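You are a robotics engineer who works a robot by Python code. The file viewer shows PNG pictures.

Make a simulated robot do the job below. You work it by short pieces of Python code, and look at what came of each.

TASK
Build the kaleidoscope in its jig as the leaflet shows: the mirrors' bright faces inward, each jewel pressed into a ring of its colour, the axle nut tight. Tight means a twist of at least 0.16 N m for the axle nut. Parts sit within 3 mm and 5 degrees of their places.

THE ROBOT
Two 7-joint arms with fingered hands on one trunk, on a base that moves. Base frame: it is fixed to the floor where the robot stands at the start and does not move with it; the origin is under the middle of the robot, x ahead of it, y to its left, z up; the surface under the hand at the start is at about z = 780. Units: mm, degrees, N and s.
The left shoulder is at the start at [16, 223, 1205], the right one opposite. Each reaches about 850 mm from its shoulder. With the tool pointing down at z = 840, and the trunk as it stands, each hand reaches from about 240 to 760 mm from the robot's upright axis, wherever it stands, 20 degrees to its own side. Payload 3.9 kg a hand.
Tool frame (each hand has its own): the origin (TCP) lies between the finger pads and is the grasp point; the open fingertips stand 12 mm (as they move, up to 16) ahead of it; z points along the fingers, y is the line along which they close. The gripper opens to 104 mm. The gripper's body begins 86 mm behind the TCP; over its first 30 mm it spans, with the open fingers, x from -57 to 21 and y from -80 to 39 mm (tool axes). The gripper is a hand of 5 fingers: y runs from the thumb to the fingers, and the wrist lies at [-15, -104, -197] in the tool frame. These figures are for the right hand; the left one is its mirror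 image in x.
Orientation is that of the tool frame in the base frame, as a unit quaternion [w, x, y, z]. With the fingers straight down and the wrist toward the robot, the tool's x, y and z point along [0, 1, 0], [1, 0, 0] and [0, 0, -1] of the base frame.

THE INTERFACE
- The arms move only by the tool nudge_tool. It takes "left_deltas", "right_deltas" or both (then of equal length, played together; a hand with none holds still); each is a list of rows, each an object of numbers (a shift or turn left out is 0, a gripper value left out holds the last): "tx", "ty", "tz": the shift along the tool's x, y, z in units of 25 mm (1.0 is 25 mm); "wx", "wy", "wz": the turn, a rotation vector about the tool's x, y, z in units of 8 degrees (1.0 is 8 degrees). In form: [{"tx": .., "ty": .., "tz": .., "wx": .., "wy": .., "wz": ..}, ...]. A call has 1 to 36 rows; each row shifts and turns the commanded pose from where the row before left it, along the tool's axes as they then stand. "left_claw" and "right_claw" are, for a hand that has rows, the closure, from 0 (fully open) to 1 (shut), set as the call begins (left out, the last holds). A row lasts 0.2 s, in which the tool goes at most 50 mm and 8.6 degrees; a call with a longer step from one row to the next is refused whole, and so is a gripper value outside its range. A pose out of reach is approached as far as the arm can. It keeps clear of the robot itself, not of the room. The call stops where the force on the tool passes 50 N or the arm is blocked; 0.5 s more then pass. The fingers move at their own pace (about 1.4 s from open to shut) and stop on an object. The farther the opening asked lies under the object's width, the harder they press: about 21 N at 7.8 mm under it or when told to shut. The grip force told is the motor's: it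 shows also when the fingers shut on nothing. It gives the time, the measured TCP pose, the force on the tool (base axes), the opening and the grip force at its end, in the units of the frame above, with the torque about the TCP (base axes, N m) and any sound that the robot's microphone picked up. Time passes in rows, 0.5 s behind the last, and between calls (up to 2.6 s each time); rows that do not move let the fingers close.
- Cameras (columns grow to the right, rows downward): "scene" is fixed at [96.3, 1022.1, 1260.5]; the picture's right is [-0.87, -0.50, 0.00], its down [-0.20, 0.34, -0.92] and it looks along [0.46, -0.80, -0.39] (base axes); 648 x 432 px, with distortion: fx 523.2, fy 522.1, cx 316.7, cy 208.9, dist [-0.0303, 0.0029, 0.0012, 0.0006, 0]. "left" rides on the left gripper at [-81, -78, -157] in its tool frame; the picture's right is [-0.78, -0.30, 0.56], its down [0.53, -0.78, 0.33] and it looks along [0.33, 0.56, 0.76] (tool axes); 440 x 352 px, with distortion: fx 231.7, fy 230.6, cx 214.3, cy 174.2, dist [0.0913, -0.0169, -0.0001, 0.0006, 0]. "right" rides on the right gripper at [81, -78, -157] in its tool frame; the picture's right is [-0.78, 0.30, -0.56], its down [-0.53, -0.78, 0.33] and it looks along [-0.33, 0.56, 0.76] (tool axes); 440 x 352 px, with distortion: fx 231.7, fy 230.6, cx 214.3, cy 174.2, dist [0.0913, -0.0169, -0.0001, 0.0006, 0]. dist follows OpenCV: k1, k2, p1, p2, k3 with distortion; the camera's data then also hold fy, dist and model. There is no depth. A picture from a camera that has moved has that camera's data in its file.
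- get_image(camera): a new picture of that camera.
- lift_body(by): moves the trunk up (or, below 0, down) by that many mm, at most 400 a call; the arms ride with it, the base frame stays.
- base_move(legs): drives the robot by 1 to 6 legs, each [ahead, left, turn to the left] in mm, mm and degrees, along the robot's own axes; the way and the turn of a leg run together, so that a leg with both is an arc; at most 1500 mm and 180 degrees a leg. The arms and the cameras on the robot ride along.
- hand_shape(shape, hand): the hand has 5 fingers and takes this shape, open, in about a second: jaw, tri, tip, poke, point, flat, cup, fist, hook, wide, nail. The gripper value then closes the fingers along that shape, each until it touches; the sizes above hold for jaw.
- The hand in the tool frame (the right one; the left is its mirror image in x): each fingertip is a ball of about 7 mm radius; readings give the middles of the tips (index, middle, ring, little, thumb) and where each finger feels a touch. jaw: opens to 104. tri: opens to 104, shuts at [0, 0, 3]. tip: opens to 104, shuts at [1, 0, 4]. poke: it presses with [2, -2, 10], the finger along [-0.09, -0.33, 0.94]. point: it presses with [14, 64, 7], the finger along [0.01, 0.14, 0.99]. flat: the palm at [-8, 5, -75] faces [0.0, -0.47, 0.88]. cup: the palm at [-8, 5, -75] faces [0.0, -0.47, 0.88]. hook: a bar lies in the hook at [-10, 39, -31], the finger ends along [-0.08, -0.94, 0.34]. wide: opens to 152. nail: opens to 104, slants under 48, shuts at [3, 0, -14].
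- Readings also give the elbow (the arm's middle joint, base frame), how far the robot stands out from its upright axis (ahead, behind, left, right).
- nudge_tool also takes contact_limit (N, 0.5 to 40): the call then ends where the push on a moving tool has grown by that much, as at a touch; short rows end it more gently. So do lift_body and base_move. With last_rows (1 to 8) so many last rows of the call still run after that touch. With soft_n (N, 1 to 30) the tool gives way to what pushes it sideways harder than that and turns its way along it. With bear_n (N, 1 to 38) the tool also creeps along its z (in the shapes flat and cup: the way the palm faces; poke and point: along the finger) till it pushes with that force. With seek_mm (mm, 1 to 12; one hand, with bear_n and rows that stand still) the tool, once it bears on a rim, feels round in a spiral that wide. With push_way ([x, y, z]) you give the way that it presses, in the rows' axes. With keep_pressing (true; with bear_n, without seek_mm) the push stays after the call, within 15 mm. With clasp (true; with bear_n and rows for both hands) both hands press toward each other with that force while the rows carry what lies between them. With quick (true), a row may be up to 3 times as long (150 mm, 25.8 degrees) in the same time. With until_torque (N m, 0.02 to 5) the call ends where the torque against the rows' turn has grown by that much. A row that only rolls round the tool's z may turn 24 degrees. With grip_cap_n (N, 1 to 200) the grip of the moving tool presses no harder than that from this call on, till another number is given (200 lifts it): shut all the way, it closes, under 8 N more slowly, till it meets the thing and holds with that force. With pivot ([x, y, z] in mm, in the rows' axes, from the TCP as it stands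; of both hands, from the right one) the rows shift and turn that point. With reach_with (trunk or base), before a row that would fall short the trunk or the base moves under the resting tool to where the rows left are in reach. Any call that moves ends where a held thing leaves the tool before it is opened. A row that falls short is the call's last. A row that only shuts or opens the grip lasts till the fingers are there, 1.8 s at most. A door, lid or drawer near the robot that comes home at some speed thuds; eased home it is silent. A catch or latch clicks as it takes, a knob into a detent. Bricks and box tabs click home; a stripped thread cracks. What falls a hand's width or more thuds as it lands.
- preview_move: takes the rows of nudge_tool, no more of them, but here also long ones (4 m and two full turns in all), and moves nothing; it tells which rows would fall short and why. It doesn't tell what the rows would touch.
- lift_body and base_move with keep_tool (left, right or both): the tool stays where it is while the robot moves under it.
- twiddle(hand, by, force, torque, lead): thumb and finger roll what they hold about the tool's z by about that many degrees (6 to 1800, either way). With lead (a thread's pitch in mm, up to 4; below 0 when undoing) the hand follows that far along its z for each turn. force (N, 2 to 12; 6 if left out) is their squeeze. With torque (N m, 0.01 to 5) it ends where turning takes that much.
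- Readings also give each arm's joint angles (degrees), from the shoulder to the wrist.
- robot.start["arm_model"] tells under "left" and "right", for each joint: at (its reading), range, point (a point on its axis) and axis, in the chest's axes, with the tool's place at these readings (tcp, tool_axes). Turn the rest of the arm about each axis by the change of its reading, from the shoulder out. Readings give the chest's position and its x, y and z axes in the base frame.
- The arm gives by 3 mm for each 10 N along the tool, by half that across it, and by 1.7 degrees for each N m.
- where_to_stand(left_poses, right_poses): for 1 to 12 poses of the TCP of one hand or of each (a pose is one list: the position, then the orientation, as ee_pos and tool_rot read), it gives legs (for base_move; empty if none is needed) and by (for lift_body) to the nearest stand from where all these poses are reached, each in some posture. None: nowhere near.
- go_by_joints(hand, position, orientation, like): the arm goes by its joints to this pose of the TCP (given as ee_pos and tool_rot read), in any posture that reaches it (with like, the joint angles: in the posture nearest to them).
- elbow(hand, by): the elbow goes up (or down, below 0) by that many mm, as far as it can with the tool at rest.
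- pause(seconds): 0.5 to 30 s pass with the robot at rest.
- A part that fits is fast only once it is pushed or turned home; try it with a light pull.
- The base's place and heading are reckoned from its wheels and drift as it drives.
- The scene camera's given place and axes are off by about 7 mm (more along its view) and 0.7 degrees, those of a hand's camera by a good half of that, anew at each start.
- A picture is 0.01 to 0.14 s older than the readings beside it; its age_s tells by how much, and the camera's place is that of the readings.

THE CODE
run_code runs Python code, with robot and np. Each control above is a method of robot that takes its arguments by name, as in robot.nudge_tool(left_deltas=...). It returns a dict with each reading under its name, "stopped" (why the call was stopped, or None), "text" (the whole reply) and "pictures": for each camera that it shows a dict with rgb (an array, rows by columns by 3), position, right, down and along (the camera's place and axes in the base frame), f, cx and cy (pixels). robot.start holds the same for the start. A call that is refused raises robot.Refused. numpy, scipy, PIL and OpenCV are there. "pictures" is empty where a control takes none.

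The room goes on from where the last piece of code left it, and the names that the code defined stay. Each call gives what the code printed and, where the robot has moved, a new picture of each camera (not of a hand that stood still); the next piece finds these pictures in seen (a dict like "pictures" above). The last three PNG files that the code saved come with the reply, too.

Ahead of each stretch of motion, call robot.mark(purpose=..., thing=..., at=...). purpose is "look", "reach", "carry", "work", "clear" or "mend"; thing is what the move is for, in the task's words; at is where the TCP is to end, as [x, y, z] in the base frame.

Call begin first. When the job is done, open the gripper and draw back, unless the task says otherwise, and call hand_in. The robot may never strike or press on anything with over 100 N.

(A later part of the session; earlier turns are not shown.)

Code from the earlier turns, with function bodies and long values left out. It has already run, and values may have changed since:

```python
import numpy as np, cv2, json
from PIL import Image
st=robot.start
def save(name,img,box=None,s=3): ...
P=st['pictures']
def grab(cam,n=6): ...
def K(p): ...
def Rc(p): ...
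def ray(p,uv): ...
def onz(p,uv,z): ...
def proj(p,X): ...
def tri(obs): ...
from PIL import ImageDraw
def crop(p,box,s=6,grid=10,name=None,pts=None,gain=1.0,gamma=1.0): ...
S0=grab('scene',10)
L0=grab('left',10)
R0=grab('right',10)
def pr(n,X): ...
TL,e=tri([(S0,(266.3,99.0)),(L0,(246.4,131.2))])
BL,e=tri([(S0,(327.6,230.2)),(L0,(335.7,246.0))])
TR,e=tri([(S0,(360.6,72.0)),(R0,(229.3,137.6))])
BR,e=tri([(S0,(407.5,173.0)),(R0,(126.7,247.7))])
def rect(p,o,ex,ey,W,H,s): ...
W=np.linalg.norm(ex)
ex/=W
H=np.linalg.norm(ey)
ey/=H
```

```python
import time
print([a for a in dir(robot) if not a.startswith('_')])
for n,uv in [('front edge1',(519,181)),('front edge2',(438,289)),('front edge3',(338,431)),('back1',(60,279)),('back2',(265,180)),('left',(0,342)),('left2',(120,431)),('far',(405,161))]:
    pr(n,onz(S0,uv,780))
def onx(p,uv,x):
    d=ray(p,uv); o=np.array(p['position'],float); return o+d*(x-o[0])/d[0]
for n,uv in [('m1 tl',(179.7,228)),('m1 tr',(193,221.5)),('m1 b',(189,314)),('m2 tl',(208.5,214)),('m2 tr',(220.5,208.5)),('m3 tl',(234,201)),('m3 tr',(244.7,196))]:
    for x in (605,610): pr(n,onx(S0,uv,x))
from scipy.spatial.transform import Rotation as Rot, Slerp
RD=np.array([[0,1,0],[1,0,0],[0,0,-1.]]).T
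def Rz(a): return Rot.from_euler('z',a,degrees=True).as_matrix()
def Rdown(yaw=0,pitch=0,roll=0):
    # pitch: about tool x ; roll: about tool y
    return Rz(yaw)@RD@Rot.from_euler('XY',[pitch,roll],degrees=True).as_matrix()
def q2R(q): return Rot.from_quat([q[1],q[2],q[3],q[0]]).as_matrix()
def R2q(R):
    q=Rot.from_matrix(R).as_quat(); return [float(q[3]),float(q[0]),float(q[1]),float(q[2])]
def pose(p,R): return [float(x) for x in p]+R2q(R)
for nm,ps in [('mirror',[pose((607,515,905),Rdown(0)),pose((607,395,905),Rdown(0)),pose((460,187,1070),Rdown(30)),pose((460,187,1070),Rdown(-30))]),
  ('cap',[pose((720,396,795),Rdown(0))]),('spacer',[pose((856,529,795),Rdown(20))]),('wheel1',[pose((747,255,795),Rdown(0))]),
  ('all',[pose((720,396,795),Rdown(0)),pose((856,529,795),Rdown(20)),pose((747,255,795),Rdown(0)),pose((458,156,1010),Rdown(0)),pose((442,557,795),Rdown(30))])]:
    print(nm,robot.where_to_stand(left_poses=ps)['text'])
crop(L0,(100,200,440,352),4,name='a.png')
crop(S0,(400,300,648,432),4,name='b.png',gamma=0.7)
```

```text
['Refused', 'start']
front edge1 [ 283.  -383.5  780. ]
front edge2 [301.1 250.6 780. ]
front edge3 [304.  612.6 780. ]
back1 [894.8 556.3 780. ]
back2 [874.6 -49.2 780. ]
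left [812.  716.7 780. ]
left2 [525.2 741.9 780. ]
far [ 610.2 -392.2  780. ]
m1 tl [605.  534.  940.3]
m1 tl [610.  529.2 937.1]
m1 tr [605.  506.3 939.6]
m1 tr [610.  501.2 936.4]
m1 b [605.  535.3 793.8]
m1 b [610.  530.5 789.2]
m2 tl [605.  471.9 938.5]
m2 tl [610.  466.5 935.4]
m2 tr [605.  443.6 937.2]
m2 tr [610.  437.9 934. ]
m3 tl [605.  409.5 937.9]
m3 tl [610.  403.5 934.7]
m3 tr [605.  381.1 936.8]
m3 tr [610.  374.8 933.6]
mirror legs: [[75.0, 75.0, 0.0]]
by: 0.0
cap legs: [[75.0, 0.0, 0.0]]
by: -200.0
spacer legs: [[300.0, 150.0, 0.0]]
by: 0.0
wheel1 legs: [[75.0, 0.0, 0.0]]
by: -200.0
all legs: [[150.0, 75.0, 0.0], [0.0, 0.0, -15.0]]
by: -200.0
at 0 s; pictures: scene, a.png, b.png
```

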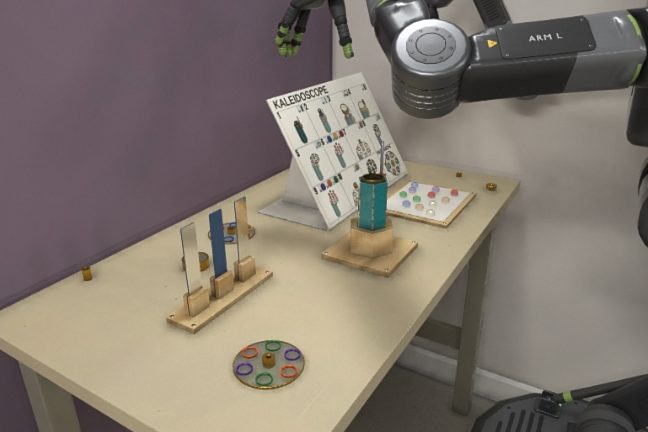

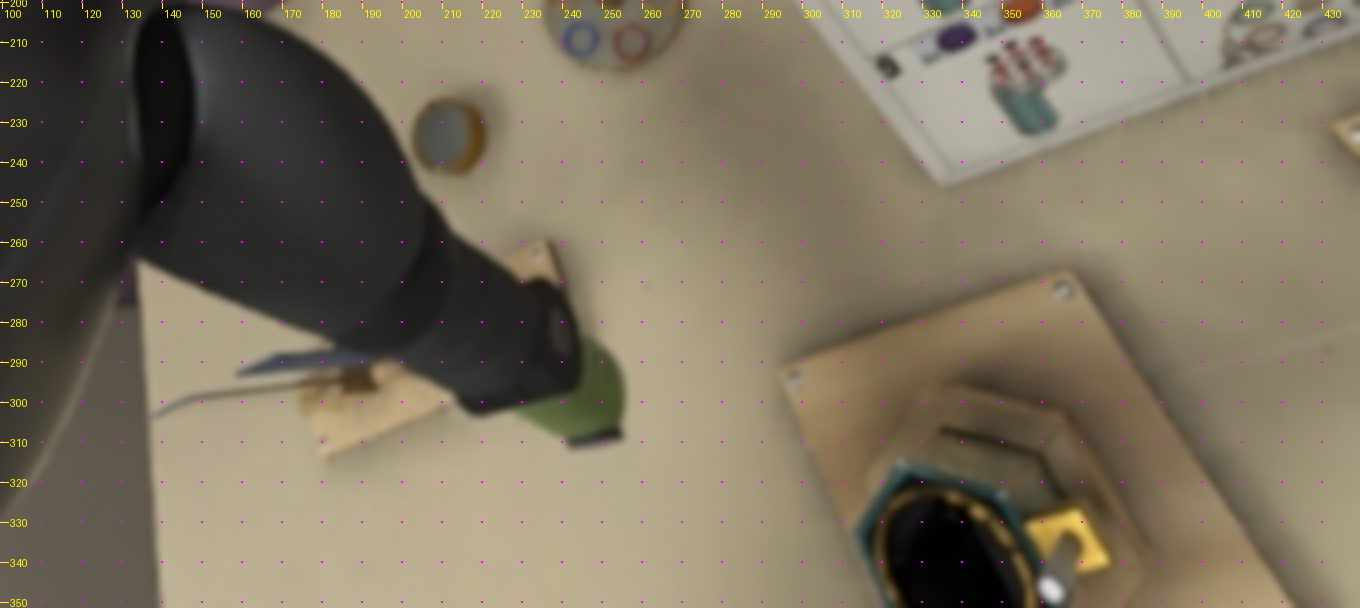

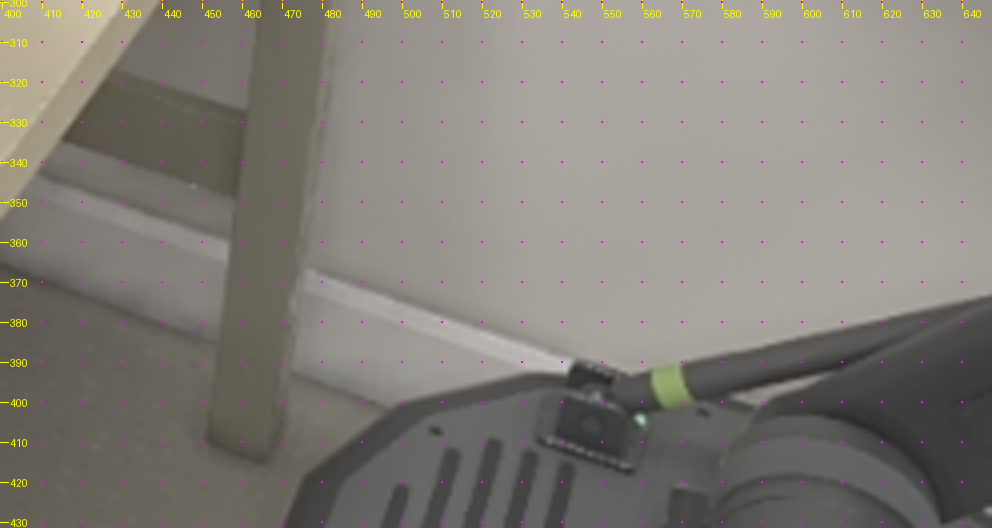

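```python
from scipy.optimize import least_squares
AM=st['arm_model']
def fk(hand,q,full=False):
    m=AM[hand];R=np.eye(3);t=np.zeros(3);pts=[]
    for i in range(7):
        a=np.array(m['axis'][i]);a=a/np.linalg.norm(a);p=np.array(m['point'][i])
        pts.append(R@p+t)
        Ri=Rot.from_rotvec(a*np.radians(q[i]-m['at'][i])).as_matrix()
        t=t+R@(p-Ri@p);R=R@Ri
    T=np.array(m['tool_axes']).T
    if full: return R@np.array(m['tcp'])+t,R@T,pts
    return R@np.array(m['tcp'])+t,R@T
CH0=(np.array(st['chest position']),np.array(st['chest axes']).T)
for h in('left','right'):
    p,R=fk(h,st[h+'_joint angles']);print(CH0[0]+CH0[1]@p,st[h+'_ee_pos'])
def chest_at(bx,by,yaw=0,dz=0,ch=CH0):
    return (Rz(yaw)@ch[0]+np.array([bx,by,dz]),Rz(yaw)@ch[1])
def ik(hand,p,R,ch,q0=None,w=0.02):
    m=AM[hand];lo,hi=np.array(m['range']).T
    pc=ch[1].T@(np.array(p,float)-ch[0]);Rc_=ch[1].T@R
    q0=np.array(m['at'] if q0 is None else q0,float);q0=np.clip(q0,lo+2.1,hi-2.1)
    mid=(lo+hi)/2;half=(hi-lo)/2
    def f(q):
        a,B=fk(hand,q)
        return np.r_[a-pc,Rot.from_matrix(B@Rc_.T).as_rotvec()*200,((q-mid)/half)**5*w*50]
    s=least_squares(f,q0,bounds=(lo+2,hi-2),max_nfev=60)
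    r=f(s.x);return s.x,np.linalg.norm(r[:6]),np.min(np.minimum(s.x-lo,hi-s.x))
tests={'m1':('left',(607,519,925),Rdown(0)),'m1up':('left',(607,519,1000),Rdown(0)),'m3':('left',(607,393,925),Rdown(0)),
'B hi':('left',(470,192,1100),Rdown(30)),'C hi':('left',(450,192,1100),Rdown(-30)),'A hi':('left',(460,177,1100),Rdown(-90)),'A hi+':('left',(460,177,1100),Rdown(90)),'A lo':('left',(460,177,950),Rdown(-90)),
'cap':('left',(720,396,795),Rdown(0)),'w1':('left',(747,255,795),Rdown(0)),'sp':('left',(856,529,795),Rdown(20,20)),'w2':('left',(442,557,795),Rdown(20)),
'axleL':('left',(458,156,1020),Rdown(0)),'axleR':('right',(458,156,1020),Rdown(40)),'jew':('right',(400,-30,795),Rdown(20)),'nut':('right',(338,-295,790),Rdown(0))}
for b in [(0,0),(60,120),(120,120),(170,120),(170,200)]:
    ch=chest_at(*b)
    print(b,' '.join('%s:%.0f/%.0f'%(k,*ik(h,p,R,ch)[1:]) for k,(h,p,R) in tests.items()))
```

```text
[ 575.87418184  178.7834982  1153.77356073] [578.4, 178.7, 1152.4]
[ 543.83201222 -260.77935948 1119.16922017] [545.9, -261.0, 1117.4]
(0, 0) m1:0/51 m1up:0/44 m3:0/47 B hi:0/26 C hi:0/27 A hi:0/30 A hi+:0/16 A lo:0/36 cap:25/5 w1:25/5 sp:191/5 w2:0/60 axleL:0/22 axleR:0/26 jew:0/32 nut:0/17
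(60, 120) m1:0/52 m1up:0/41 m3:0/45 B hi:0/27 C hi:0/17 A hi:0/37 A hi+:0/14 A lo:0/37 cap:0/47 w1:0/33 sp:119/5 w2:0/33 axleL:0/19 axleR:0/26 jew:0/16 nut:0/21
(120, 120) m1:0/40 m1up:0/38 m3:0/31 B hi:0/17 C hi:0/6 A hi:0/25 A hi+:0/9 A lo:0/24 cap:0/55 w1:0/42 sp:76/5 w2:0/24 axleL:0/9 axleR:0/15 jew:0/8 nut:0/17
(170, 120) m1:0/30 m1up:0/28 m3:0/20 B hi:0/9 C hi:16/2 A hi:0/15 A hi+:0/5 A lo:0/13 cap:0/57 w1:0/50 sp:41/5 w2:0/18 axleL:3/2 axleR:0/7 jew:0/2 nut:0/14
(170, 200) m1:0/23 m1up:0/21 m3:0/19 B hi:0/22 C hi:0/6 A hi:0/21 A hi+:0/2 A lo:0/19 cap:0/53 w1:0/40 sp:29/5 w2:0/10 axleL:0/14 axleR:13/2 jew:0/3 nut:0/27
at 0 s; pictures: none, as the robot has not moved
```

```python
LAST=dict(st)
LOG=[]
def upd(r):
    global LAST
    for k,v in r.items():
        if k not in('pictures',): LAST[k]=v
    LOG.append({k:v for k,v in r.items() if k!='pictures'})
    return r
def cur(h): return np.array(LAST[h+'_ee_pos'],float),q2R(LAST[h+'_tool_rot'])
def ypr(R):
    M=R@RD.T
    return np.round(Rot.from_matrix(M).as_euler('ZYX',degrees=True),1)
def show(r,h):
    p,R=cur(h)
    print('t',r.get('t'),'stop',r.get('stopped'),'|',h,'p',p,'ypr',ypr(R),'F',r.get(h+'_wrist_force'),'M',r.get(h+'_moment'),'open',r.get(h+'_opening'),'gf',r.get(h+'_gripper_force'))
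    known=('t','left_','right_','trunk','robot x','stands','chest')
    for l in r['text'].split('\n'):
        if not l.startswith(known) or 'touch' in l: print('   ',l)
def path(p0,R0,wps,v=35,w=7,blend=25,acc=12):
    """poses along waypoints with rounded corners and eased ends; v mm/row, w deg/row"""
    Ps=[np.array(p0,float)]+[np.array(p,float) for p,_ in wps];Rs=[R0]
    for _,R in wps: Rs.append(Rs[-1] if R is None else R)
    L=[max(np.linalg.norm(Ps[i+1]-Ps[i]),np.degrees(Rot.from_matrix(Rs[i].T@Rs[i+1]).magnitude())*v/w,1e-3) for i in range(len(wps))]
    S=np.r_[0,np.cumsum(L)];sl=Slerp(S,Rot.from_matrix(np.array(Rs)));Pa=np.array(Ps)
    def at(s):
        s=np.clip(s,0,S[-1]);return np.array([np.interp(s,S,Pa[:,k]) for k in range(3)]).T
    steps=[];n=1
    while True:
        steps=np.array([min(v,acc*(i+1),acc*(n-i)) for i in range(n)],float)
        if steps.sum()>=S[-1]: break
        n+=1
    ss=np.cumsum(steps)*S[-1]/steps.sum();out=[]
    for s in ss:
        b=min(blend,s,S[-1]-s)
        p=at(s+np.linspace(-b,b,9)).mean(0) if b>1e-6 else at(s)
        out.append((p,sl(min(s,S[-1])).as_matrix()))
    return out
def rows_of(p0,R0,poses):
    rows=[];p,R=np.array(p0,float),R0
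    for q,Q in poses:
        t=R.T@(q-p)/25;wv=np.degrees(Rot.from_matrix(R.T@Q).as_rotvec())/8
        rows.append(dict(tx=float(t[0]),ty=float(t[1]),tz=float(t[2]),wx=float(wv[0]),wy=float(wv[1]),wz=float(wv[2])));p,R=q,Q
    return rows
def plan(h,wps,still=0,**k):
    p0,R0=cur(h);return rows_of(p0,R0,path(p0,R0,wps,**k))+[{} for _ in range(still)]
def claw(op): return float(np.clip(1-op/104.,0,1))
def go(h,wps,op=None,still=0,v=35,w=7,blend=25,acc=12,quiet=False,**kw):
    rows=plan(h,wps,still=still,v=v,w=w,blend=blend,acc=acc)
    a={h+'_deltas':rows}
    if op is not None: a[h+'_claw']=claw(op)
    r=upd(robot.nudge_tool(**a,**kw))
    if not quiet: show(r,h)
    return r
def prev(h,wps,**k):
    r=robot.preview_move(**{h+'_deltas':plan(h,wps,**k)});print(r['text']);return r
prev('left',[((538,268,990),Rdown(0))])
robot.mark(purpose='reach',thing='mirror',at=[538,268,990])
r=upd(robot.hand_shape(shape='tri',hand='left'));print(r['text'])
r=go('left',[((538,268,990),Rdown(0))],op=30);print(r['text'])
L1=grab('left',10)
crop(L1,(320,210,440,340),8,name='a.png',gamma=0.5)
crop(L1,(0,0,440,352),3,name='b.png',grid=20)
```

```text
every row is in reach
left fingertips at the last pose, as now bent (base frame): [[594.0, 262.0, 989.0], [595.0, 279.0, 987.0], [596.0, 296.0, 991.0], [593.0, 311.0, 1010.0], [477.0, 268.0, 989.0]]
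t: 0.9
left_ee_pos: [578.2, 179.0, 1152.2]
left_tool_rot: [-0.001, 0.707, 0.707, 0.0]
left_wrist_force: [0.3, -1.0, 0.8]
left_moment: [0.0, 0.02, 0.0]
left_opening: 101.8
left_gripper_force: 0.1
left_shape: tri
left_fingertips: [[-7.6, 58.5, 3.1], [9.5, 59.1, 3.8], [25.2, -8.6, -49.5], [36.0, -8.7, -55.1], [0.5, -59.2, 1.9]]
left_joint angles: [80.2, 28.4, -44.3, 88.7, 47.6, -102.6, 38.2]
left_elbow: [307.3, 364.5, 1161.5]
right_ee_pos: [545.7, -260.8, 1117.3]
right_tool_rot: [-0.001, 0.708, 0.707, 0.0]
right_wrist_force: [0.3, 0.7, 0.5]
right_moment: [0.02, -0.02, 0.0]
right_opening: 103.6
right_gripper_force: 0.1
right_shape: jaw
right_fingertips: [[6.0, 58.3, 4.1], [-10.8, 58.6, 3.7], [-27.7, 58.7, 0.1], [-43.1, 57.5, -18.7], [0.2, -58.8, 2.1]]
right_joint angles: [59.6, 21.3, -10.9, 99.0, 26.3, -115.3, 14.8]
right_elbow: [285.0, -336.7, 1062.8]
trunk travel left (down, up): [-319.0, 72.0]
robot x, y, heading: [1.5, 0.8, -0.2]
stands out: [653.0, 355.0, 447.0, 406.0]
chest position: [-20.9, -0.2, 1204.9]
chest axes: [[0.9998, 0.0, -0.0223], [0.0, 1.0, 0.0001], [0.0223, -0.0001, 0.9998]]
t 3.5 stop None | left p [536.8 266.  992.6] ypr [0.  0.1 0.1] F [0.3, 0.2, -0.1] M [0.0, 0.0, 0.05] open 29.6 gf 0.0
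    left joints allow a turn about the tool's z of: [140.0, -150.0]
t: 3.5
left_ee_pos: [536.8, 266.0, 992.6]
left_tool_rot: [-0.001, 0.707, 0.707, 0.0]
left_wrist_force: [0.3, 0.2, -0.1]
left_moment: [0.0, 0.0, 0.05]
left_opening: 29.6
left_gripper_force: 0.0
left_shape: tri
left_fingertips: [[-8.8, 21.8, 4.2], [8.0, 21.7, 4.0], [24.6, -7.4, -55.2], [36.1, -8.2, -61.6], [0.4, -23.1, 3.2]]
left_joint angles: [53.6, 47.0, -40.5, 104.2, 45.4, -85.1, 37.7]
left_elbow: [208.5, 454.5, 1073.4]
right_ee_pos: [544.5, -259.0, 1116.0]
right_tool_rot: [-0.001, 0.708, 0.707, 0.0]
right_wrist_force: [0.0, 0.1, 0.1]
right_moment: [-0.02, -0.02, -0.01]
right_opening: 103.6
right_gripper_force: 0.0
right_shape: jaw
right_fingertips: [[6.0, 58.3, 4.1], [-10.8, 58.6, 3.7], [-27.7, 58.7, 0.1], [-43.1, 57.5, -18.7], [0.2, -58.8, 2.1]]
right_joint angles: [59.6, 21.2, -10.9, 98.9, 26.3, -115.2, 14.7]
right_elbow: [285.0, -336.7, 1062.8]
left joints allow a turn about the tool's z of: [140.0, -150.0]
trunk travel left (down, up): [-319.0, 72.0]
robot x, y, heading: [1.5, 0.8, -0.2]
stands out: [621.0, 355.0, 535.0, 405.0]
chest position: [-21.4, 0.3, 1204.6]
chest axes: [[0.9998, 0.0, -0.0219], [0.0, 1.0, -0.0004], [0.0219, 0.0004, 0.9998]]
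at 4 s; pictures: scene, left, a.png, b.png
```

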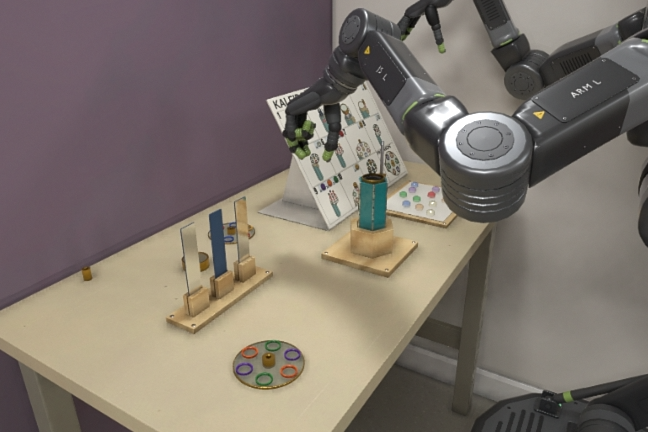

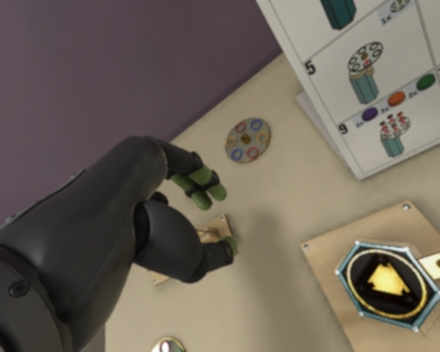

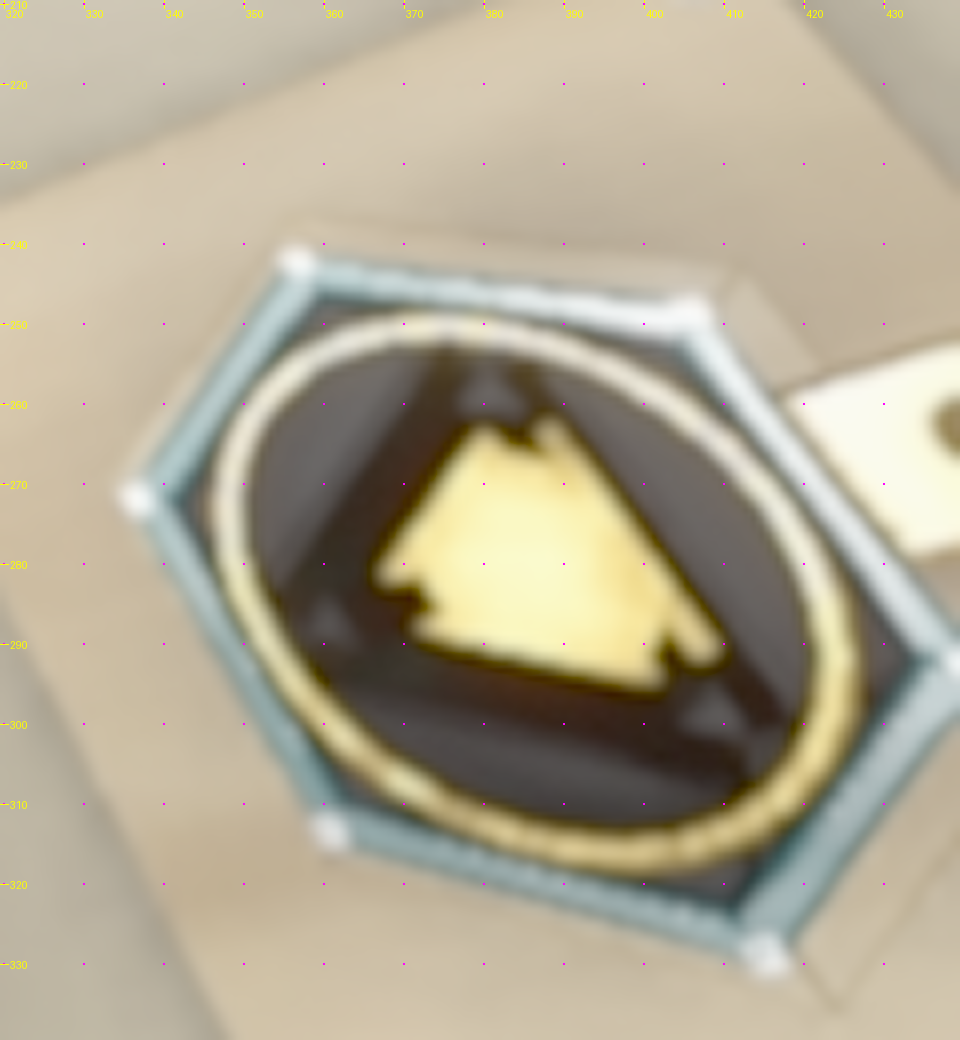

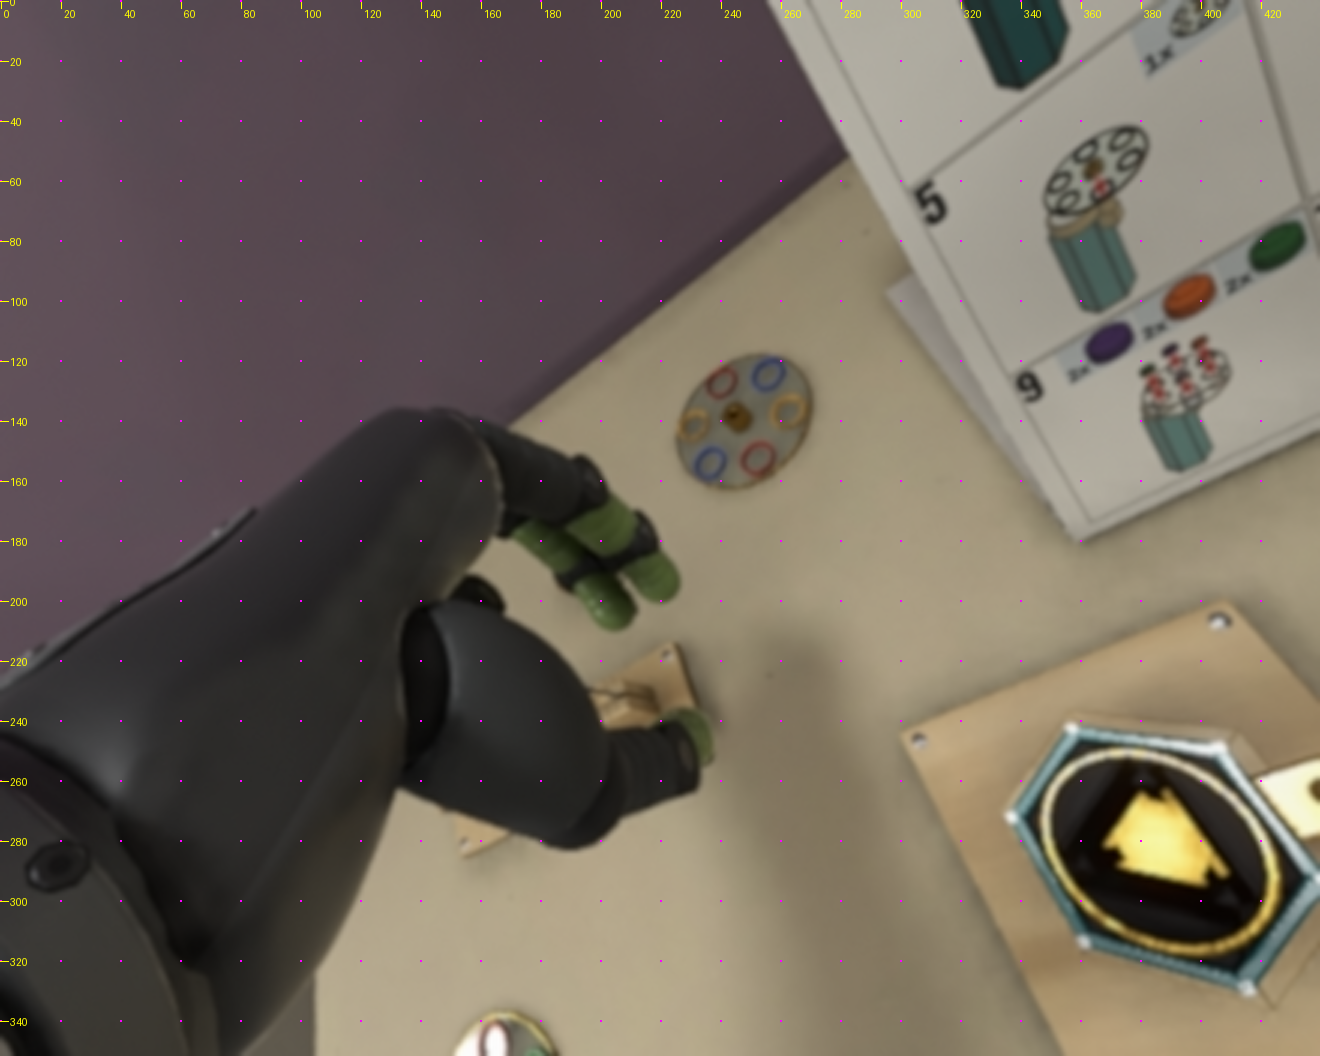

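```python
print(L1['position'],L1['along'],L1['right'])
r=robot.get_image(camera='left');print(r.keys())
hexL1=np.array([(356.2,242),(405.3,248.3),(439,292),(415.2,328.5),(360.3,313),(336,271.2)])
print('corner +y', tri([(L1,(336,271.2)),(L0,(313.5,333))]))
print('corner +x+y', tri([(L1,(356.2,242)),(L0,(324.5,316))]))
print('corner +x-y', tri([(L1,(405.3,248.3)),(L0,(350,323.5))]))
print('corner -x+y', tri([(L1,(360.3,313)),(S0,(373.3,183.3))]))
print('corner +y', tri([(L1,(336,271.2)),(S0,(360,181.5))]))
print('screw', tri([(L1,(305.7,246.3)),(L0,(298.5,293.7)),(S0,(325.3,252.2))]))
print('screw2', tri([(L1,(405.6,206.3)),(L0,(365,271.7))]))
def top(p,c,z,half=40,s=12,gamma=1.0,gain=1.0,grid=5,name=None,pts=None):
    """view from above: image up = +x, image left = +y"""
    hx,hy=(half,half) if np.isscalar(half) else half
    o=np.array([c[0]+hx,c[1]+hy,z])
    im=rect(p,o,np.array([0,-1.,0]),np.array([-1.,0,0]),2*hy,2*hx,s)
    im=np.clip(255*(np.clip(im*gain,0,255)/255.)**gamma,0,255).astype(np.uint8)
    I=Image.fromarray(im);D=ImageDraw.Draw(I)
    if grid:
        for x in np.arange(np.ceil((c[0]-hx)/grid)*grid,c[0]+hx,grid):
            D.text((0,(o[0]-x)*s-5),'%d'%x,fill=(255,255,0))
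            for y in np.arange(np.ceil((c[1]-hy)/grid)*grid,c[1]+hy,grid):
                X,Y=(o[1]-y)*s,(o[0]-x)*s;D.rectangle([X-1,Y-1,X,Y],fill=(255,0,255))
        for y in np.arange(np.ceil((c[1]-hy)/grid)*grid,c[1]+hy,grid): D.text(((o[1]-y)*s-8,0),'%d'%y,fill=(255,255,0))
    if pts is not None:
        for q in pts:
            X,Y=(o[1]-q[1])*s,(o[0]-q[0])*s;D.ellipse([X-1.5,Y-1.5,X+1.5,Y+1.5],fill=(255,0,0))
    if name:I.save(name)
    return I
H=onz(L1,hexL1,935);print(H,H.mean(0))
top(L1,H.mean(0),935,40,14,gamma=0.5,name='a.png')
S1=grab('scene',10)
crop(S1,(270,90,400,240),7,name='b.png')
```

```text
[ 458.1  186.4 1147.9] [ 0.5532  0.334  -0.7632] [-0.2978 -0.7763 -0.5556]
dict_keys(['stopped', 'text', 'taken', 'pictures'])
corner +y (array([474.06511281, 215.91174059, 924.9407687 ]), [array([0.7, 0.4]), array([-0.4, -0.3])])
corner +x+y (array([486.67300364, 191.20587063, 929.79561993]), [array([0.5, 0.2]), array([-0.3, -0.2])])
corner +x-y (array([472.26190872, 167.81229943, 927.40742469]), [array([0.4, 0.2]), array([-0.2, -0.2])])
corner -x+y (array([446.32494187, 215.28799367, 935.45580075]), [array([0.8, 0.7]), array([-0.3, -0. ])])
corner +y (array([473.06355865, 214.71629136, 933.86584874]), [array([1. , 0.8]), array([-0.4, -0.1])])
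screw (array([524.32005573, 250.41221125, 792.28865461]), [array([ 0.7, -0.5]), array([0. , 0.9]), array([-0.6, -0. ])])
screw2 (array([521.46326712, 126.90513153, 785.38778697]), [array([-0.2, -0.1]), array([0.1, 0.1])])
[[486.26076103 191.28672187 935.        ]
 [471.94754718 168.53881132 935.        ]
 [445.55708759 169.77231569 935.        ]
 [432.57227782 192.66511324 935.        ]
 [446.74529278 215.5423941  935.        ]
 [473.70935229 214.87565842 935.        ]] [459.46538645 192.11350244 935.        ]
at 4 s; pictures: a.png, b.png
```

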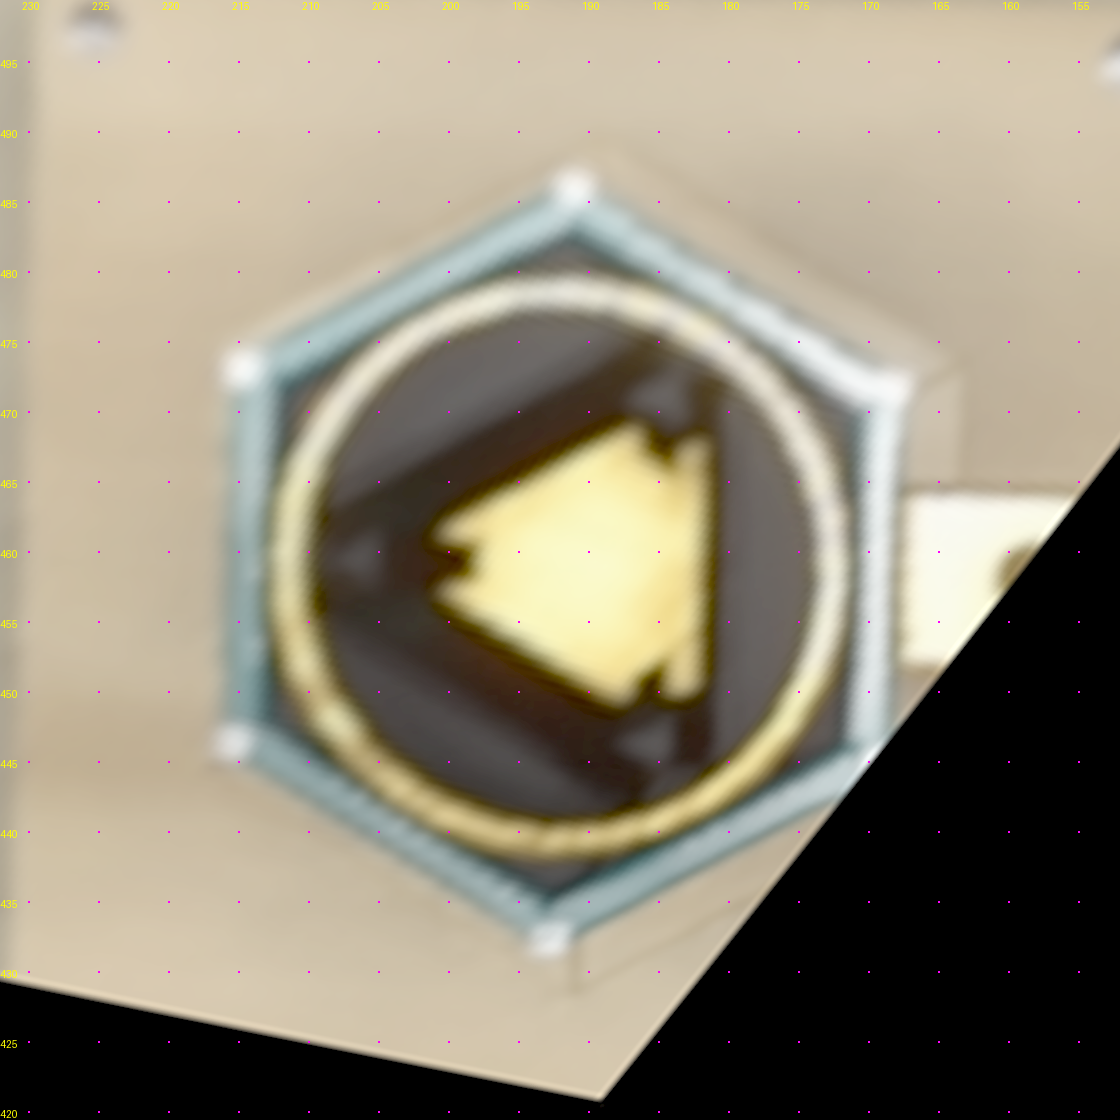

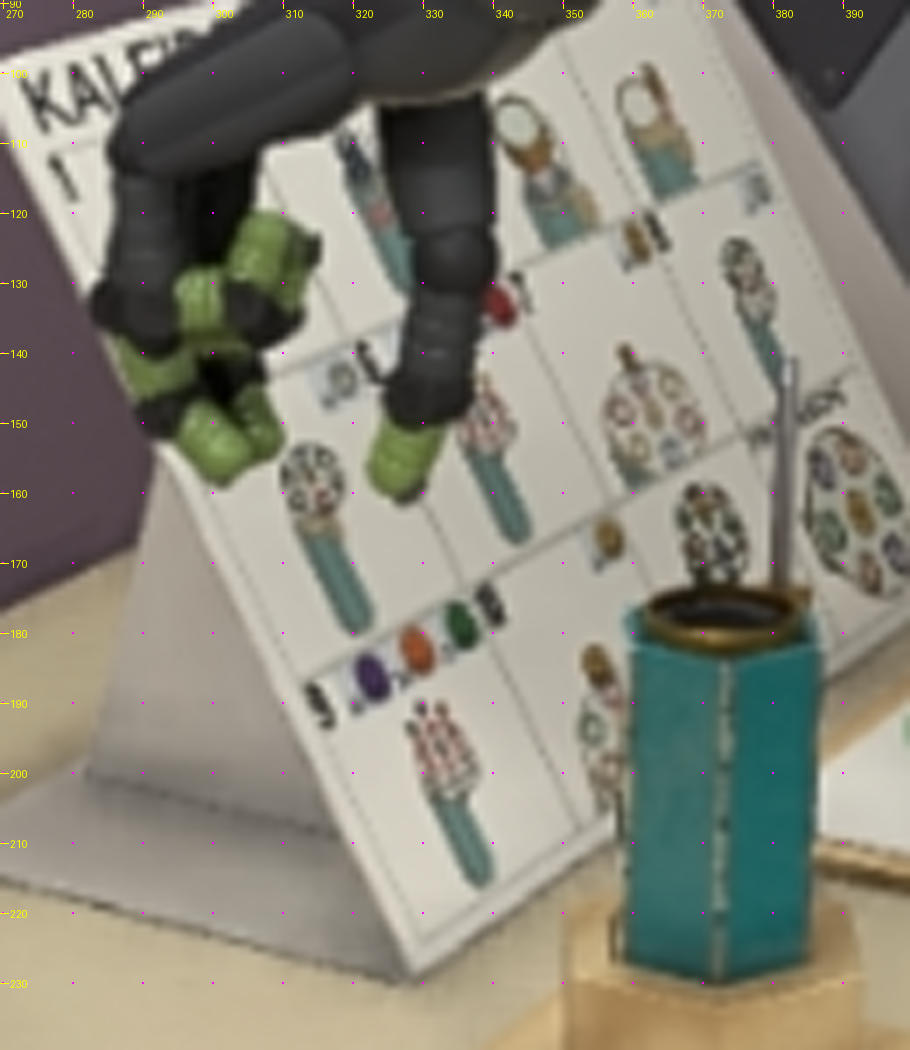

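```python
L1=grab('left',40)
def topf(p,c,z,half,s):
    hx,hy=(half,half) if np.isscalar(half) else half
    xs=c[0]+hx-(np.arange(int(2*hx*s))+.5)/s; ys=c[1]+hy-(np.arange(int(2*hy*s))+.5)/s
    X=np.stack(np.broadcast_arrays(xs[:,None],ys[None,:],z),-1).astype(float)
    uv=proj(p,X.reshape(-1,3)).reshape(len(xs),len(ys),2).astype(np.float32)
    return cv2.remap(p['f32'],uv[...,0],uv[...,1],cv2.INTER_CUBIC)
top(L1,(459.45,192.1),935,24,24,gain=5,name='a.png',grid=2)
print(L1['f32'][280,385],L1['f32'][262,362],L1['f32'][258,380],L1['f32'][266,368])
# profiles along three normals
for az in (-92,28,148):
    n=np.array([np.cos(np.radians(az)),np.sin(np.radians(az)),0]);t=np.array([-n[1],n[0],0])
    rr=np.arange(4,22,0.5)
    for off in (0,):
        X=np.array([459.45,192.1,935])+rr[:,None]*n+off*t
        uv=proj(L1,X).astype(np.float32)
        v=cv2.remap(L1['f32'],uv[None,:,0],uv[None,:,1],cv2.INTER_LINEAR)[0]
        print(az,' '.join('%.1f:%d/%d'%(a,b[0],b[2]) for a,b in zip(rr,v)))
```

```text
[250.95 250.15 168.85] [47.75  44.825 43.25 ] [43.275 38.725 35.7  ] [15.275  9.225  5.475]
-92 4.0:251/164 4.5:251/159 5.0:250/154 5.5:250/148 6.0:251/142 6.5:251/134 7.0:249/126 7.5:248/116 8.0:245/109 8.5:241/105 9.0:226/99 9.5:186/77 10.0:128/45 10.5:73/17 11.0:38/4 11.5:31/13 12.0:36/25 12.5:40/31 13.0:42/35 13.5:45/38 14.0:47/40 14.5:47/40 15.0:48/40 15.5:49/40 16.0:50/40 16.5:51/39 17.0:52/37 17.5:56/37 18.0:80/56 18.5:129/99 19.0:188/154 19.5:218/183 20.0:196/162 20.5:130/104 21.0:85/70 21.5:110/106
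28 4.0:247/116 4.5:243/111 5.0:231/106 5.5:187/83 6.0:113/39 6.5:51/7 7.0:23/0 7.5:18/0 8.0:17/3 8.5:16/3 9.0:15/4 9.5:14/4 10.0:14/5 10.5:15/7 11.0:22/16 11.5:29/24 12.0:35/31 12.5:40/37 13.0:44/41 13.5:46/42 14.0:46/42 14.5:45/41 15.0:45/39 15.5:45/38 16.0:46/38 16.5:47/37 17.0:47/34 17.5:58/40 18.0:102/78 18.5:163/133 19.0:201/168 19.5:187/154 20.0:135/111 20.5:81/73 21.0:90/101 21.5:116/139
148 4.0:251/148 4.5:251/148 5.0:248/149 5.5:232/140 6.0:190/111 6.5:124/62 7.0:59/14 7.5:30/1 8.0:24/0 8.5:22/1 9.0:20/2 9.5:18/2 10.0:16/2 10.5:14/3 11.0:14/4 11.5:15/6 12.0:17/10 12.5:19/14 13.0:22/18 13.5:25/21 14.0:26/23 14.5:26/23 15.0:25/22 15.5:23/20 16.0:22/19 16.5:21/18 17.0:20/15 17.5:21/11 18.0:29/5 18.5:60/15 19.0:104/36 19.5:141/56 20.0:153/64 20.5:134/59 21.0:97/51 21.5:76/61
at 4 s; pictures: a.png
```

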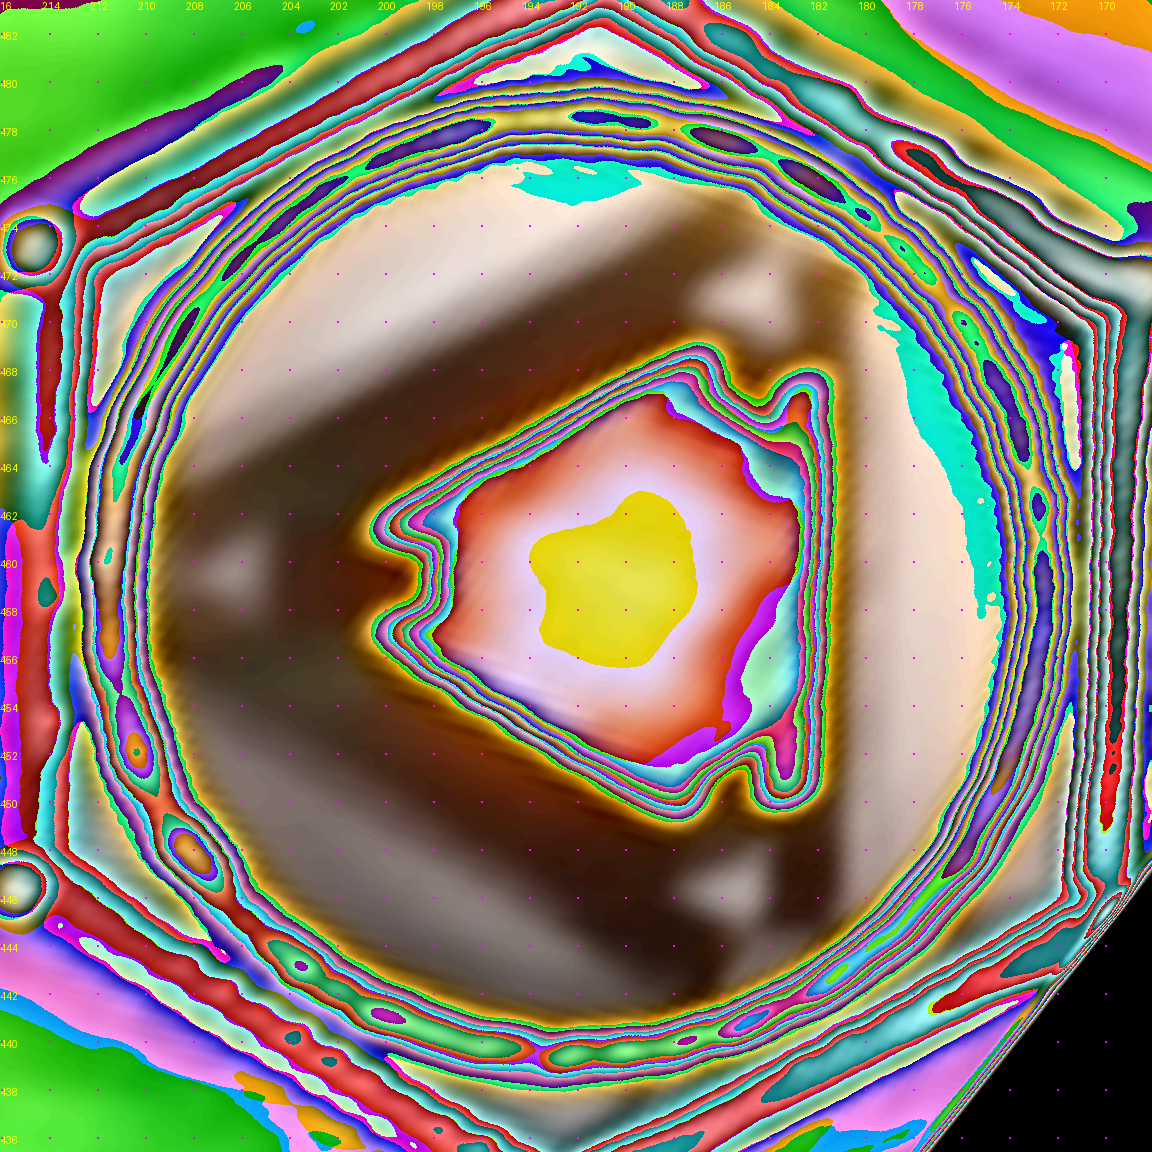

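```python
R1=grab('right',10)
for n,p in (('R0',R0),('R1',R1),('L0',L0),('L1',L1)): print(n,p['position'],p['right'],p['down'],p['along'])
g=lambda p:cv2.cvtColor(p['f32'],cv2.COLOR_RGB2GRAY)
for box in [(0,20,120,140),(40,130,160,250),(0,230,130,350)]:
    x0,y0,x1,y1=box
    w=np.eye(2,3,dtype=np.float32)
    cc,w=cv2.findTransformECC(g(R0)[y0:y1,x0:x1],g(R1)[y0:y1,x0:x1],w,cv2.MOTION_TRANSLATION)
    c=((x0+x1)/2,(y0+y1)/2)
    X=onz(R0,c,{20:980,130:850,230:785}[y0])
    print(box,w[:,2],proj(R1,X)-c)
for rd,p,h in ((st,L0,'left'),(LAST,L1,'left'),(st,R0,'right'),(LAST,R1,'right')):
    R=q2R(rd[h+'_tool_rot']);print(h,R.T@(p['position']-np.array(rd[h+'_ee_pos'])), np.round((R.T@Rc(p)).T.ravel(),4))
    a,B=fk(h,rd[h+'_joint angles']);print('  fk',np.array(rd['chest position'])+np.array(rd['chest axes']).T@a,rd[h+'_ee_pos'])
prev('left',[((607,520,985),Rdown(0)),((607,520,930),Rdown(0))])
crop(L1,(140,200,240,300),10,name='a.png')
```

```text
R0 [ 467.8 -179.8 1275.3] [ 0.2965 -0.7757  0.5571] [-0.7757 -0.5359 -0.3335] [ 0.5572 -0.3333 -0.7606]
R1 [ 467.2 -177.8 1274.4] [ 0.2981 -0.7757  0.5563] [-0.7773 -0.5354 -0.3302] [ 0.554  -0.3341 -0.7625]
L0 [ 498.1   98.4 1308.4] [-0.2966 -0.7762 -0.5564] [-0.7774  0.5347 -0.3313] [ 0.5547  0.3342 -0.7621]
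L1 [ 458.1  186.4 1147.9] [-0.2978 -0.7763 -0.5556] [-0.778   0.5346 -0.3301] [ 0.5532  0.334  -0.7632]
(0, 20, 120, 140) [0.8850945  0.23403682] [ 2.43276354 -0.64096461]
(40, 130, 160, 250) [0.6348579  0.02286543] [ 1.89313349 -0.80387055]
(0, 230, 130, 350) [ 0.59257704 -0.00679577] [ 2.28391604 -1.32168823]
left [ -80.07934958  -80.52065042 -155.99968791] [-0.777  -0.2959  0.5557  0.5342 -0.7769  0.3332  0.3331  0.5557  0.7617]
  fk [ 575.87418184  178.7834982  1153.77356073] [578.4, 178.7, 1152.4]
left [ -79.38033878  -78.91966122 -155.30096229] [-0.7771 -0.297   0.5549  0.5341 -0.7775  0.3319  0.3329  0.5543  0.7628]
  fk [535.14025149 266.99771441 993.21075884] [536.8, 266.0, 992.6]
right [  81.31239339  -78.43787061 -157.67452278] [-0.7745  0.2968 -0.5586 -0.5375 -0.7744  0.3338 -0.3336  0.5587  0.7593]
  fk [ 543.83201222 -260.77935948 1119.16922017] [545.9, -261.0, 1117.4]
right [  81.31423115  -77.63857942 -158.17565172] [-0.7745  0.2983 -0.5578 -0.537  -0.7761  0.3305 -0.3343  0.5556  0.7613]
  fk [ 543.49809629 -259.29913187 1118.57845579] [544.5, -259.0, 1116.0]
every row is in reach
left fingertips at the last pose, as now bent (base frame): [[628.0, 512.0, 925.0], [628.0, 529.0, 925.0], [599.0, 546.0, 984.0], [598.0, 558.0, 990.0], [583.0, 521.0, 926.0]]
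at 4 s; pictures: scene, a.png
```

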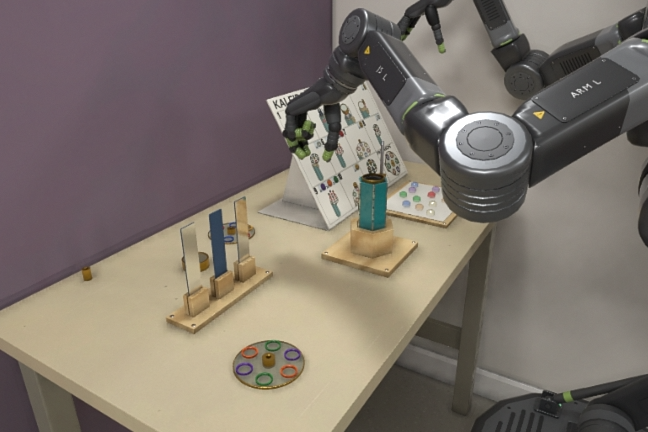

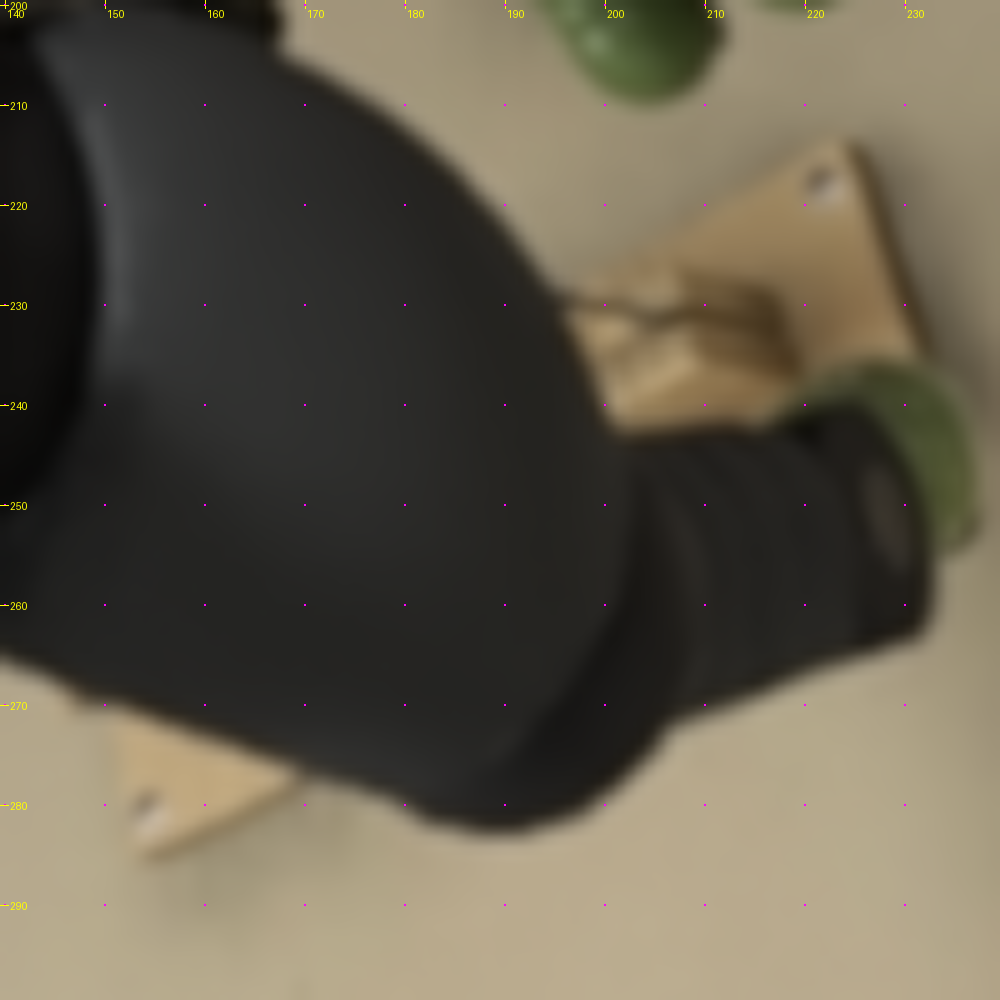

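```python
S0=grab('scene',30)
def sheet(items,name,h=8,s=14,cols=6,gamma=1.0):
    """items: (pic,uv,label)"""
    n=len(items);rows=(n+cols-1)//cols;w=(2*h+1)*s
    out=Image.new('RGB',(cols*(w+4),rows*(w+4)))
    for i,(p,uv,lab) in enumerate(items):
        g=(np.arange(w)+.5)/s-h-.5
        U,V=np.meshgrid(uv[0]+g,uv[1]+g)
        im=cv2.remap(p['f32'],U.astype(np.float32),V.astype(np.float32),cv2.INTER_CUBIC)
        I=Image.fromarray(np.clip(255*(np.clip(im,0,255)/255)**gamma,0,255).astype(np.uint8));D=ImageDraw.Draw(I)
        c=w/2
        for k in range(-h,h+1):
            D.point([(c+k*s,c),(c,c+k*s)],fill=(255,0,255))
        D.ellipse([c-1.5,c-1.5,c+1.5,c+1.5],fill=(255,0,0));D.text((2,2),'%s %.1f,%.1f'%(lab,*uv),fill=(255,255,0))
        out.paste(I,((i%cols)*(w+4),(i//cols)*(w+4)))
    out.save(name)
PIC={'S':S0,'L0':L0,'L1':L1,'R0':R0}
CAM={'S':'scene','L0':'left','L1':'left','R0':'right'}
OBS={'S':{'j1':(325.3,252.2),'j3':(385.5,268.9),'j4':(412.6,241.2),'r1':(171,315.4),'r2':(192.6,324.4),'r3':(266.6,271.1),'t1':(409,180),'t2':(472,192.2),'t3':(443.6,222.4),'axle':(381.8,141.3),'hub1':(230.7,226.5),'TL':(266.3,99),'BL':(327.6,230.2),'TR':(360.6,72),'BR':(407.5,173),'m1a':(179.7,228),'m1b':(193,221.5),'m2a':(208.5,214),'m2b':(220.5,208.5),'h3':(373.3,183.3),'h2':(360,181.7),'foot':(257,211.7)},
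'L0':{'j1':(298.3,293.7),'j2':(365,271.7),'r4':(233.7,262.3),'r2':(180,309.5),'t5':(438.5,233),'axle':(362.2,346.5),'hub1':(251,197.5),'TL':(246.4,131.2),'BL':(335.7,246),'m1a':(137.5,303.5),'m1b':(147,299.3),'m2a':(158.5,292.5),'m2b':(168,288.5),'h2':(313.5,333),'h1':(324.5,316),'h6':(350,323.5)},
'L1':{'j1':(305.7,246.3),'j2':(405.6,206.3),'r4':(221.6,217.5),'r2':(153.9,280.2),'hub1':(243.7,137),'BL':(359.5,180.5),'h1':(356.2,242),'h6':(405.3,248.3),'h4':(415.2,328.5),'h3':(360.3,313),'h2':(336,271.2),'foot':(294.5,97)},
'R0':{'t1':(81,248.5),'TR':(229.3,137.6),'BR':(126.7,247.7)}}
sheet([(PIC['S'],uv,k) for k,uv in OBS['S'].items()],'a.png')
sheet([(PIC[n],uv,n+k) for n in('L0','L1','R0') for k,uv in OBS[n].items()],'b.png')
```

```text
at 4 s; pictures: a.png, b.png
```

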